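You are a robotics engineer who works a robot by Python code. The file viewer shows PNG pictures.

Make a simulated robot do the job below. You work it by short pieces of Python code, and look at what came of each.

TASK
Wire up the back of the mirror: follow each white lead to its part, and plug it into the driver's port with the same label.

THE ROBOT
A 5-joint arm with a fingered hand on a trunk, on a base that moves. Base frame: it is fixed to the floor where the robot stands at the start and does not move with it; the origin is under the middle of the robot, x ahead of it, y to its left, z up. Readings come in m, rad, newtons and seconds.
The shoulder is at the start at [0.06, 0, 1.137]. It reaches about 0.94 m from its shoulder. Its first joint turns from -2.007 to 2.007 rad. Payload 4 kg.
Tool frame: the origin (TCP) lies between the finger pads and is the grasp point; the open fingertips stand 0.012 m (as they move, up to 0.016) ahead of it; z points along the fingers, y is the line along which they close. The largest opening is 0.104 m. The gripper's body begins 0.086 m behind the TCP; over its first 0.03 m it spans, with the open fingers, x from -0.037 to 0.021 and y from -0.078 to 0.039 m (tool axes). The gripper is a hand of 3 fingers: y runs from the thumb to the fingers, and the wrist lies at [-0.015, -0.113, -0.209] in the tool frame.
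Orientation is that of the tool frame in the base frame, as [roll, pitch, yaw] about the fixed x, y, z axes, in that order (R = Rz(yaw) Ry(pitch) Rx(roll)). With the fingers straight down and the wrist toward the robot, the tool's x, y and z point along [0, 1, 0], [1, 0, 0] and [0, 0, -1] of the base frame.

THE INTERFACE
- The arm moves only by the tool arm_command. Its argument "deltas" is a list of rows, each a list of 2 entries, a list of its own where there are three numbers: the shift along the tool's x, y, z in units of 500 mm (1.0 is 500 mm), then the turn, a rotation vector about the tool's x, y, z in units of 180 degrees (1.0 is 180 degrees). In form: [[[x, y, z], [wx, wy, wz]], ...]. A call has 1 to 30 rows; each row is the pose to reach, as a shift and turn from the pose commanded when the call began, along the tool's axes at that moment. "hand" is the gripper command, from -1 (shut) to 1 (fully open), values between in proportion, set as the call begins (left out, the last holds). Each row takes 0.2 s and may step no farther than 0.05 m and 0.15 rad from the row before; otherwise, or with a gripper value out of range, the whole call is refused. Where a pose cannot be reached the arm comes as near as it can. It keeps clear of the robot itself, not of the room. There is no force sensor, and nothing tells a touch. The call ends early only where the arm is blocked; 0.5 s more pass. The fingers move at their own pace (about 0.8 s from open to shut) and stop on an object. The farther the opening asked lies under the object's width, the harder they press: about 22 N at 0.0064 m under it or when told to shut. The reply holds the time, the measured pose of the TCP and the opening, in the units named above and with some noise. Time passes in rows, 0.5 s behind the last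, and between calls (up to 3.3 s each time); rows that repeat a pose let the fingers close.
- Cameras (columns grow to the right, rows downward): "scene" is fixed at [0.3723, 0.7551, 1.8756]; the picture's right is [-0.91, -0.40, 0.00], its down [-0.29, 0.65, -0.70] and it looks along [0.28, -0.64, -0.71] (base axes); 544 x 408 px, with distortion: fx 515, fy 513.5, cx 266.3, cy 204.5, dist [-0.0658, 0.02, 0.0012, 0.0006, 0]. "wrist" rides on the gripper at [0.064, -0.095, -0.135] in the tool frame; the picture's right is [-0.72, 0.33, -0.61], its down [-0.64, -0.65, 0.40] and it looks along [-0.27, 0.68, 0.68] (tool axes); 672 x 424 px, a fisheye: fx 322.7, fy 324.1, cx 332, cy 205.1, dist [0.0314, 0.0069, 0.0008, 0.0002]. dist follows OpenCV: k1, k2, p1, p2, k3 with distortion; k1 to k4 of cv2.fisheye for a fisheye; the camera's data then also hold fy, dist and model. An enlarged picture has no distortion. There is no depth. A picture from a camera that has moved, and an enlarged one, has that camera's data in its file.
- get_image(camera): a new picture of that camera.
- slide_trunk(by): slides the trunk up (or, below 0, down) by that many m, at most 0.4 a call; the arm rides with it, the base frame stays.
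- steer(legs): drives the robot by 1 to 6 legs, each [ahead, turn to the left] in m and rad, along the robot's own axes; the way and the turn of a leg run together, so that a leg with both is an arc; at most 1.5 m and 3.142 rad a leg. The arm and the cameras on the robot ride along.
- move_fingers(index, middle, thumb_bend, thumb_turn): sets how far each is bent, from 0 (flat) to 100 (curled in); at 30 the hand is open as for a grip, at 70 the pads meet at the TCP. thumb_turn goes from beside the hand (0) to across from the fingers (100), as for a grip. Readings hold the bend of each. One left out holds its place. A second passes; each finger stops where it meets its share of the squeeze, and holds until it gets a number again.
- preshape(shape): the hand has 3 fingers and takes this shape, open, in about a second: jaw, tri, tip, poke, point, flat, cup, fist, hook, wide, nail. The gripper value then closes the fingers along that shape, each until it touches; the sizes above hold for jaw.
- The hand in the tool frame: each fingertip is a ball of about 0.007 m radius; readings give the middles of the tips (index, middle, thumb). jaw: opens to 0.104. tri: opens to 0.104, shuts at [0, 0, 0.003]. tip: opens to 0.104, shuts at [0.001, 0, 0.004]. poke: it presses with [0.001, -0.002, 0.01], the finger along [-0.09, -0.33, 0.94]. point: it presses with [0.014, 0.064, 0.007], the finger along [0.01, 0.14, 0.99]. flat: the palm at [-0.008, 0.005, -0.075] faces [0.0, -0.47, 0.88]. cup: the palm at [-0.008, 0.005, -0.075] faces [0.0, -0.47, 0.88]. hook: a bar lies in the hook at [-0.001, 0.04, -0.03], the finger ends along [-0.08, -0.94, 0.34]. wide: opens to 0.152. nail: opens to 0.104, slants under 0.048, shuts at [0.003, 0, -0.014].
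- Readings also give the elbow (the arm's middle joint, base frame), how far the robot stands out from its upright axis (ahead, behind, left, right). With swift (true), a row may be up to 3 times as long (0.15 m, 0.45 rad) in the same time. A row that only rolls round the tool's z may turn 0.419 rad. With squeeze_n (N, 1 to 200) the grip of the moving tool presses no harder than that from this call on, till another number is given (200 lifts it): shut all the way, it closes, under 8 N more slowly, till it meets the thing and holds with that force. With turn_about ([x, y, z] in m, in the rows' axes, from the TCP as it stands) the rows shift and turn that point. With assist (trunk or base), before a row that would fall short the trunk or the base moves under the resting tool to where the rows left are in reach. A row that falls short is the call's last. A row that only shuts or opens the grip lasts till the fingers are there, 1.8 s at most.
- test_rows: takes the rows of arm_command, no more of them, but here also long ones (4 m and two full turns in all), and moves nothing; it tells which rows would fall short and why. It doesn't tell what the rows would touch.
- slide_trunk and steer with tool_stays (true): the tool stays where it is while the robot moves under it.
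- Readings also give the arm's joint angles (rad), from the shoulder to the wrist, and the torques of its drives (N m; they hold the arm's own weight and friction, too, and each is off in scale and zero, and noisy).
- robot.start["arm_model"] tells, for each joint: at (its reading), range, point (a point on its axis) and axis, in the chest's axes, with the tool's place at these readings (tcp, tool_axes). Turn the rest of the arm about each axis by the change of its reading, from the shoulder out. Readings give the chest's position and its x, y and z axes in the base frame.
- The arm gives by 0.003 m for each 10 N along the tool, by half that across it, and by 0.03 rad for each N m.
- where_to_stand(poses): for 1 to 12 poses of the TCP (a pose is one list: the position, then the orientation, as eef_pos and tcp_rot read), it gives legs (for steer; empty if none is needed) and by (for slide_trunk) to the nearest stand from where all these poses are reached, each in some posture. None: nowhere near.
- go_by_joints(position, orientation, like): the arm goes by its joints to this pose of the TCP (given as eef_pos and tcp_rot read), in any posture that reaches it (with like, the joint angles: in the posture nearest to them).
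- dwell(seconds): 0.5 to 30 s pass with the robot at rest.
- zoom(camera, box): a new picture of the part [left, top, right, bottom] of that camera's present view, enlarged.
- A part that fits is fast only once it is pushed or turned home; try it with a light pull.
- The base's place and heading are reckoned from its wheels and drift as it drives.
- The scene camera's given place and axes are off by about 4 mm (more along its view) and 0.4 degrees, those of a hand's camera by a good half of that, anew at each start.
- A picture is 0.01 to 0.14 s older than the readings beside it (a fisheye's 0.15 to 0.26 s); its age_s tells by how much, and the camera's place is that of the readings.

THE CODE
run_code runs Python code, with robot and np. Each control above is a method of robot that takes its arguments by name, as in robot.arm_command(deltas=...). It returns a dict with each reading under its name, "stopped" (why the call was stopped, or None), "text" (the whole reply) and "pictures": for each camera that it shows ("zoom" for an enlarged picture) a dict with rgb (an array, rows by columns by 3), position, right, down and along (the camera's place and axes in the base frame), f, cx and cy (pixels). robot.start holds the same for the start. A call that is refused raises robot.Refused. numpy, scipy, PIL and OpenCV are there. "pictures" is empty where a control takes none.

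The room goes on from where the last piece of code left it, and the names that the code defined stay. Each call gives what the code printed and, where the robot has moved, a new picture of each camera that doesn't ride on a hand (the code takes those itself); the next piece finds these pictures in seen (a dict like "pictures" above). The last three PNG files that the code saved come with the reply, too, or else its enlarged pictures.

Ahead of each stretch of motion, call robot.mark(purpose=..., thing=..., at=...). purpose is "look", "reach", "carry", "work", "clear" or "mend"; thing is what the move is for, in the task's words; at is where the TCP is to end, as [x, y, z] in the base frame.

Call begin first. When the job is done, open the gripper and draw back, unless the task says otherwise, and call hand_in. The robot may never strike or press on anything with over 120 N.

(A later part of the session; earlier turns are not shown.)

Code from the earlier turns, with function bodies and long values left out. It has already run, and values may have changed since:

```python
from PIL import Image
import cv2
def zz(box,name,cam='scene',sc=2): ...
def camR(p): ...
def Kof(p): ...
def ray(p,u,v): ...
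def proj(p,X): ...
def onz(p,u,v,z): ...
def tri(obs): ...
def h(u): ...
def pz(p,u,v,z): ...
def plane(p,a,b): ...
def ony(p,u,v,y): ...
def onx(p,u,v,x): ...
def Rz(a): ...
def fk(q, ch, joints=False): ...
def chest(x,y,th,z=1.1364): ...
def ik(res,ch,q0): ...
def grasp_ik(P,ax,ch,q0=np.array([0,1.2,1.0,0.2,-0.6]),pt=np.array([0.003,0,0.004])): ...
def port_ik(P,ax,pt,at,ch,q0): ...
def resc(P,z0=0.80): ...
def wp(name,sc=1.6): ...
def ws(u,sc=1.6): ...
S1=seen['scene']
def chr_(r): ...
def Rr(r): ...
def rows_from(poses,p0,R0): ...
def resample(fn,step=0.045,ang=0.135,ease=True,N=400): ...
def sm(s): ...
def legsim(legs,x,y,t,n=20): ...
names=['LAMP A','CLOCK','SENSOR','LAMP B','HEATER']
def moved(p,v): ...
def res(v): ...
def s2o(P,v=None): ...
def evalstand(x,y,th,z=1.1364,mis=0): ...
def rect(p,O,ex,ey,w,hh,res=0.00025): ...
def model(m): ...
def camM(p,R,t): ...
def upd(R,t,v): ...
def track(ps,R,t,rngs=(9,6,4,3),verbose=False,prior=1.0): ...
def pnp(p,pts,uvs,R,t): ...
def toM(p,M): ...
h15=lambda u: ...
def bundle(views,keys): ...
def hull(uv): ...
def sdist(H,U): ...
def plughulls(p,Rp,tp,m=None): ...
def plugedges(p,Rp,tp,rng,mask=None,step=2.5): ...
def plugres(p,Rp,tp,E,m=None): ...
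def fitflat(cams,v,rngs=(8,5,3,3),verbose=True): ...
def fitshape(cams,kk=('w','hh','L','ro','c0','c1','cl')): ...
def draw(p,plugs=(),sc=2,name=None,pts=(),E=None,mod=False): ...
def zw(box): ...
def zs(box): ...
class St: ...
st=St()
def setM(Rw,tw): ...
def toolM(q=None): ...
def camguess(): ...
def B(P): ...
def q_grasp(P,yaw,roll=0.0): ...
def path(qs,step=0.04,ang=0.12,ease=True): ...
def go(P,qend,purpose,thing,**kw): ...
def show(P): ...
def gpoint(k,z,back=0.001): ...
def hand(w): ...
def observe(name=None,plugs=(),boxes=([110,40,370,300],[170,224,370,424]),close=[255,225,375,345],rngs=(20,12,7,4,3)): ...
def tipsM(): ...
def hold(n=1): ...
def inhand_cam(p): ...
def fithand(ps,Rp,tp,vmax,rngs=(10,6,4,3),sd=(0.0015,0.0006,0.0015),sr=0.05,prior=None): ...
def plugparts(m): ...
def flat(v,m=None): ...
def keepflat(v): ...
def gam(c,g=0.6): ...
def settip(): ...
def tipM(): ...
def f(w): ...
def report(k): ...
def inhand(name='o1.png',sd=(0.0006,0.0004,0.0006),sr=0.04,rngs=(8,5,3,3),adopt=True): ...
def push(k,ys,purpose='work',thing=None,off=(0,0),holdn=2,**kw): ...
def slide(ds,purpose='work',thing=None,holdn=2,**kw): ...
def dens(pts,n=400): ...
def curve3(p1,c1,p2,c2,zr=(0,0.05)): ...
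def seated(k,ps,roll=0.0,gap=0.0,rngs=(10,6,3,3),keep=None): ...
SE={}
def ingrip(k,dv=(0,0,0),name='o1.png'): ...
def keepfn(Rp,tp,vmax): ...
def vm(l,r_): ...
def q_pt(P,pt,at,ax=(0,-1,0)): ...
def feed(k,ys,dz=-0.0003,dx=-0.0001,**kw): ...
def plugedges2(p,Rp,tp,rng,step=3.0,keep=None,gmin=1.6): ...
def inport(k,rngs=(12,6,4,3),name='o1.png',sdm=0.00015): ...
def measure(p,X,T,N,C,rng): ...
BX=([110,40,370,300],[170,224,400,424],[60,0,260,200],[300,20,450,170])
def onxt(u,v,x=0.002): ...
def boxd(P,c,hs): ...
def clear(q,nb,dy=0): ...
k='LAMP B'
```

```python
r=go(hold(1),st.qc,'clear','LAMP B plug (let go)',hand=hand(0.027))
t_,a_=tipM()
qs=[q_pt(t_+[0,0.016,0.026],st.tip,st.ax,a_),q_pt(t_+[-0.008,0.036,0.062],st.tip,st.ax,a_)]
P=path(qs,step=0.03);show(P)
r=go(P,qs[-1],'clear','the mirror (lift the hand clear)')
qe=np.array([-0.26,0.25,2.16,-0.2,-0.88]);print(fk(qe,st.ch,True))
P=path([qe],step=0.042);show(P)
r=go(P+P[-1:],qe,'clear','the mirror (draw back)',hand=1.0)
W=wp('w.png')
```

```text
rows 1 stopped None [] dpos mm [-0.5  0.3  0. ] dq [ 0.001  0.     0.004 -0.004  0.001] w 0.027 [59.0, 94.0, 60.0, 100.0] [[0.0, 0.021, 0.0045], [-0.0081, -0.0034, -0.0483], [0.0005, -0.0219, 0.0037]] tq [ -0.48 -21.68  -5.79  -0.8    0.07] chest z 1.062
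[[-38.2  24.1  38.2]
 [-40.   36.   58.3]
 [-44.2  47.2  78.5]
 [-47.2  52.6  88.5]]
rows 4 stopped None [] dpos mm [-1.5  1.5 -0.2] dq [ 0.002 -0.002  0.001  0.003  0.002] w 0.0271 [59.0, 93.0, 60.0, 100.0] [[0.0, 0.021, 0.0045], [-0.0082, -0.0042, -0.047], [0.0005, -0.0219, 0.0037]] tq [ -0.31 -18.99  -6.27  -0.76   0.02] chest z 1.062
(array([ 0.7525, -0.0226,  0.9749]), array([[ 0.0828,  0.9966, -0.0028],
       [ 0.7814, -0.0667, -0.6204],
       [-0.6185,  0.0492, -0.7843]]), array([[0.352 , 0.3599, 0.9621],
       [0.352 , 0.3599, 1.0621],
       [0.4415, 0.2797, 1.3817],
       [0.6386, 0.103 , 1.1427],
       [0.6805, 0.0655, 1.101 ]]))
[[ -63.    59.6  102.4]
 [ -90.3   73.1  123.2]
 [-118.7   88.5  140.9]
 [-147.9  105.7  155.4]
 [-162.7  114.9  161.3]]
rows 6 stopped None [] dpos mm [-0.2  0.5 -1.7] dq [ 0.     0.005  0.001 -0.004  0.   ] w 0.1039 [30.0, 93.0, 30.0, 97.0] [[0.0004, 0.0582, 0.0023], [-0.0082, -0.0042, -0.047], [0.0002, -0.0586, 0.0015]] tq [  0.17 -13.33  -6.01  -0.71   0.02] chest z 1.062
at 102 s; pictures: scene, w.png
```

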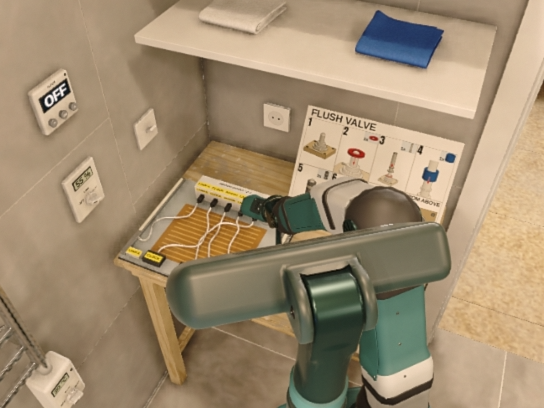

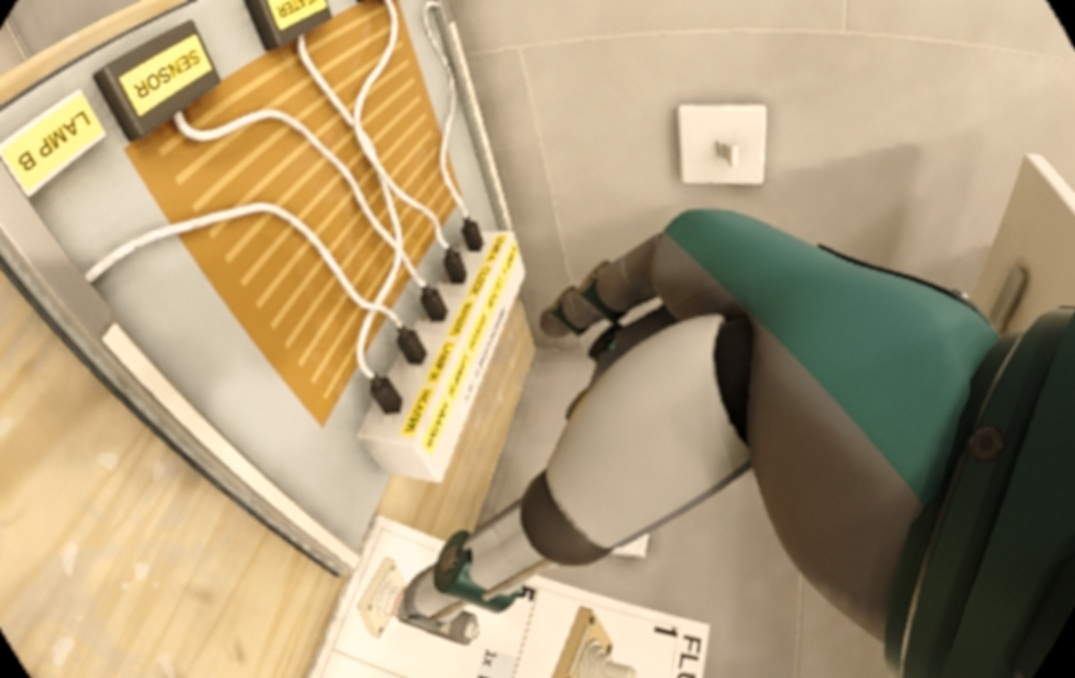

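```python
G=zs([180,180,275,250]);G2=zs([110,160,310,310])
for k_ in names: SE[k_]=seated(k_,[G],rngs=(6,4,3,3))
draw(G,name='g1.png')
A=zw([20,0,330,310]);Image.fromarray(cv2.resize(A['rgb'],None,fx=2,fy=2,interpolation=cv2.INTER_CUBIC)).save('a1.png')
S=robot.get_image(camera='scene')['pictures']['scene']
Image.fromarray(np.hstack([cv2.resize(S1['rgb'],None,fx=1.4,fy=1.4),cv2.resize(S['rgb'],None,fx=1.4,fy=1.4)])).save('s.png')
```

```text
LAMP A front face - port mm [-0.07 -0.09 -0.02] deg [-0.8  0.2  2.8] [68] 0.19
CLOCK front face - port mm [-0.01 -0.19 -0.01] deg [0.4 3.8 0.6] [72] 0.1
SENSOR front face - port mm [-0.13  0.07 -0.01] deg [-1.9  6.1  3. ] [70] 0.17
LAMP B front face - port mm [ 0.   -0.19  0.  ] deg [-1.8  1.8  0.1] [33] 0.11
HEATER front face - port mm [ 0.01 -1.81  0.  ] deg [-7.7  9.1 -2.7] [23] 0.38
at 102 s; pictures: g1.png, a1.png, s.png
```

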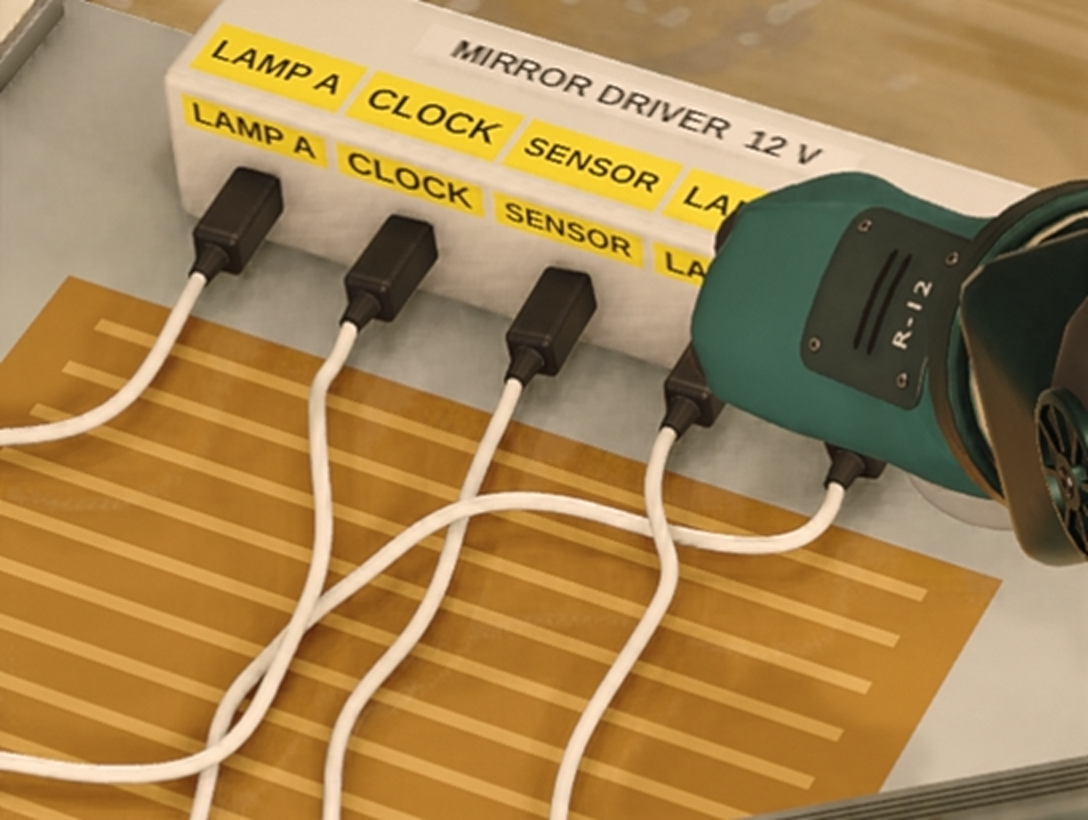

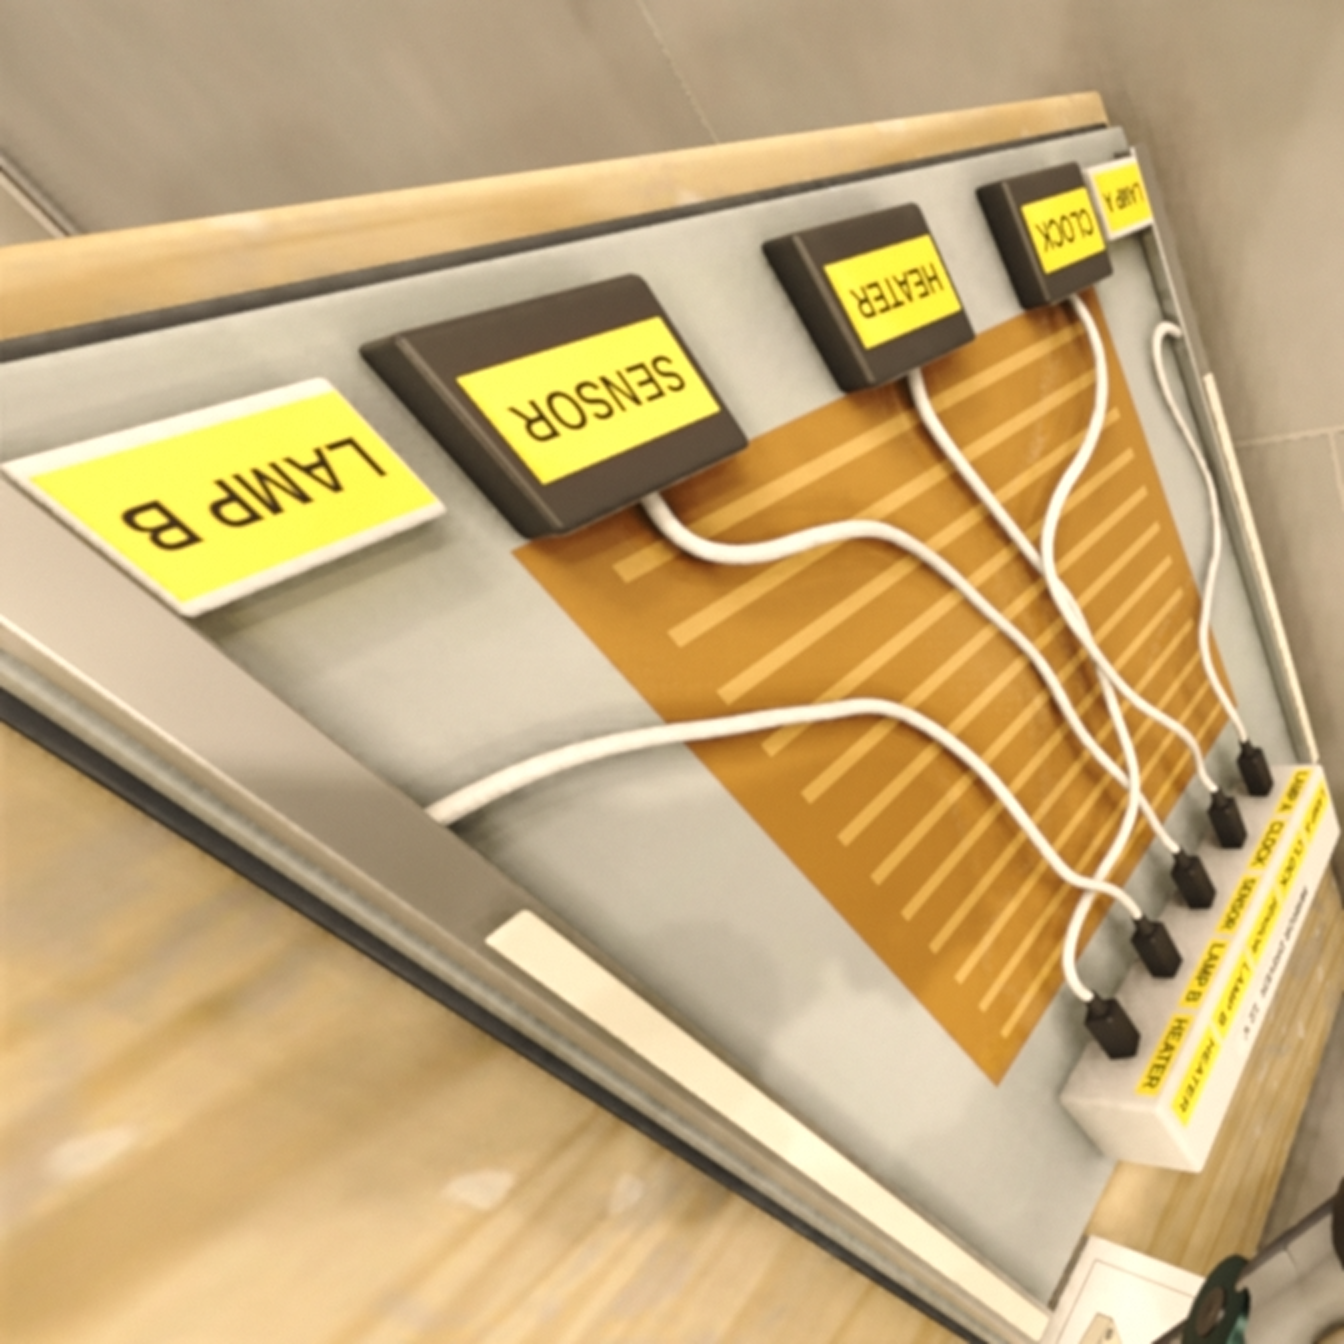

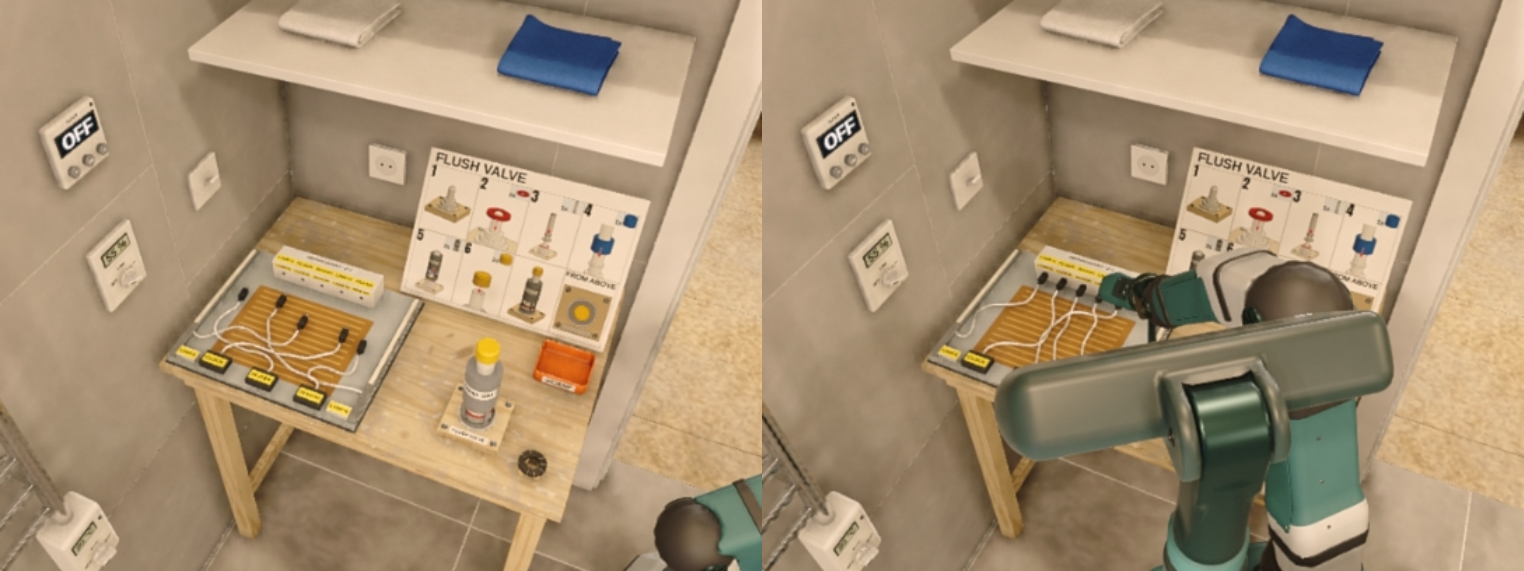

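```python
pc=observe(rngs=(14,7,4,3),boxes=([60,40,330,300],[100,0,300,200]),close=[205,130,335,280])
D=camM(zw([220,195,295,270]),*st.cam)
for k_ in names: seated(k_,[pc],rngs=(6,4,3,3))
for k_ in ('LAMP B','HEATER'): seated(k_,[D],rngs=(8,5,3,3))
draw(pc,name='o1.png',sc=1.7);
```

```text
n [[504, 89, 0, 92], [482, 81, 0, 15], [128, 45, 0, 120]] med 0.1 sd mm [0.0491 0.0557 0.0825]
cam shift from guess mm [ 0.5  0.7 -0.9] deg [-0.05 -0.07  0.15]
pinch pt in M [-161.8  113.3  157.5] shift [ 0.9  0.9 -0.6]
mirror by readings [ 0.916  -0.1336  0.8107] [0.15 0.42 1.05]
LAMP A front face - port mm [-0.02 -0.56 -0.16] deg [-0.5  1.9  1.1] [118] 0.17
CLOCK front face - port mm [-0.01 -0.49 -0.01] deg [ 0.5  6.2 -0.1] [124] 0.14
SENSOR front face - port mm [-0.02 -0.34 -0.23] deg [-1.2  8.6  2.4] [130] 0.23
LAMP B front face - port mm [-0.02 -0.24 -0.09] deg [-0.8  1.7  0.3] [139] 0.19
HEATER front face - port mm [-0.03 -0.1  -0.05] deg [-1.3 17.4  0.2] [147] 0.18
LAMP B front face - port mm [-0.01 -0.44 -0.09] deg [-1.1  2.   0.1] [254] 0.22
HEATER front face - port mm [-0.01 -0.34 -0.14] deg [-1.4 17.   0. ] [274] 0.19
at 102 s; pictures: o1.png
```

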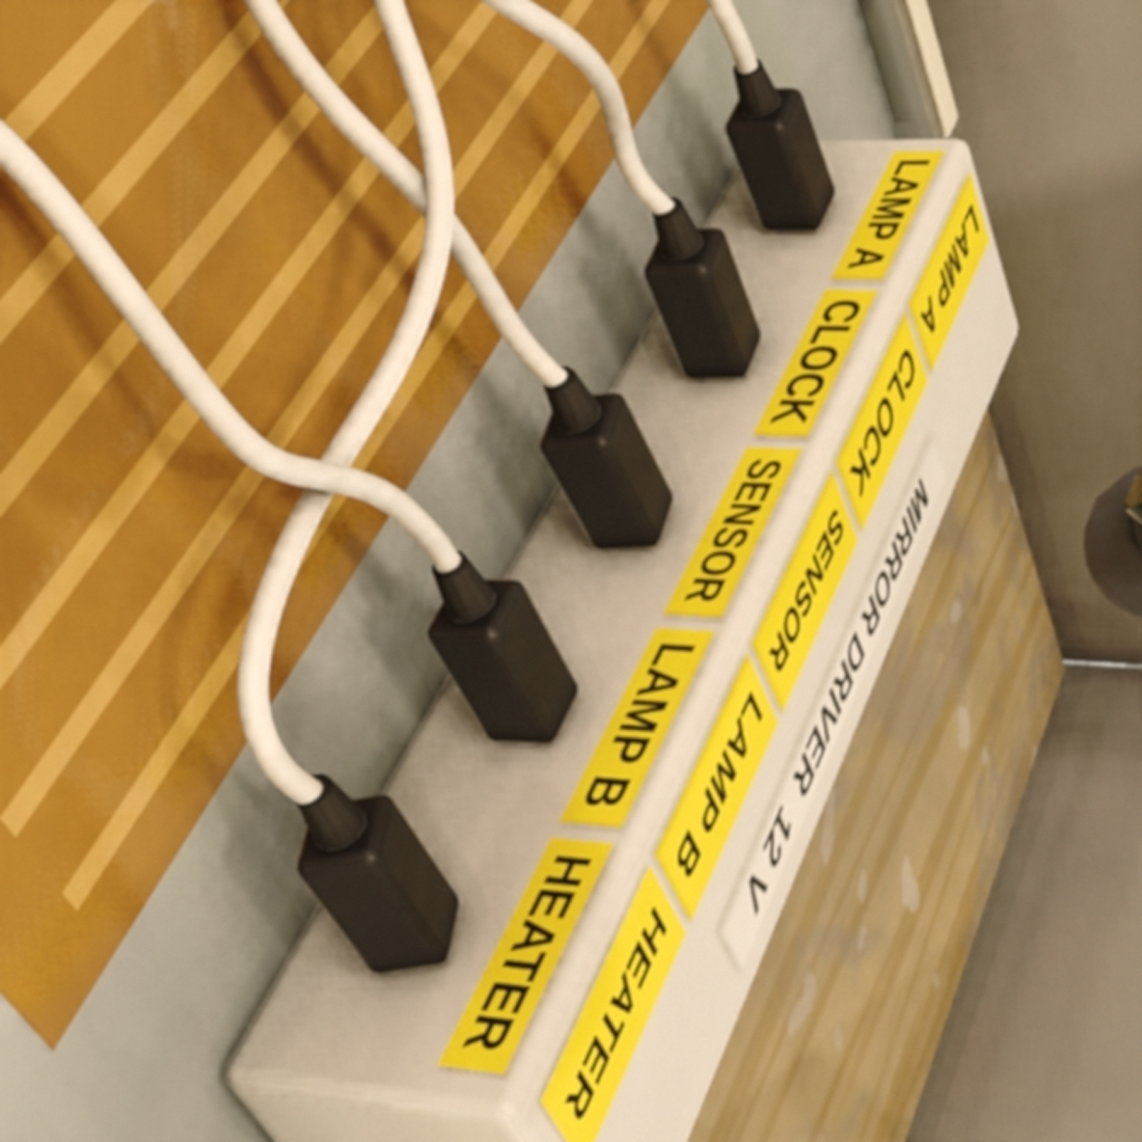

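Request:
hand_in()

```text
Handed in.
```

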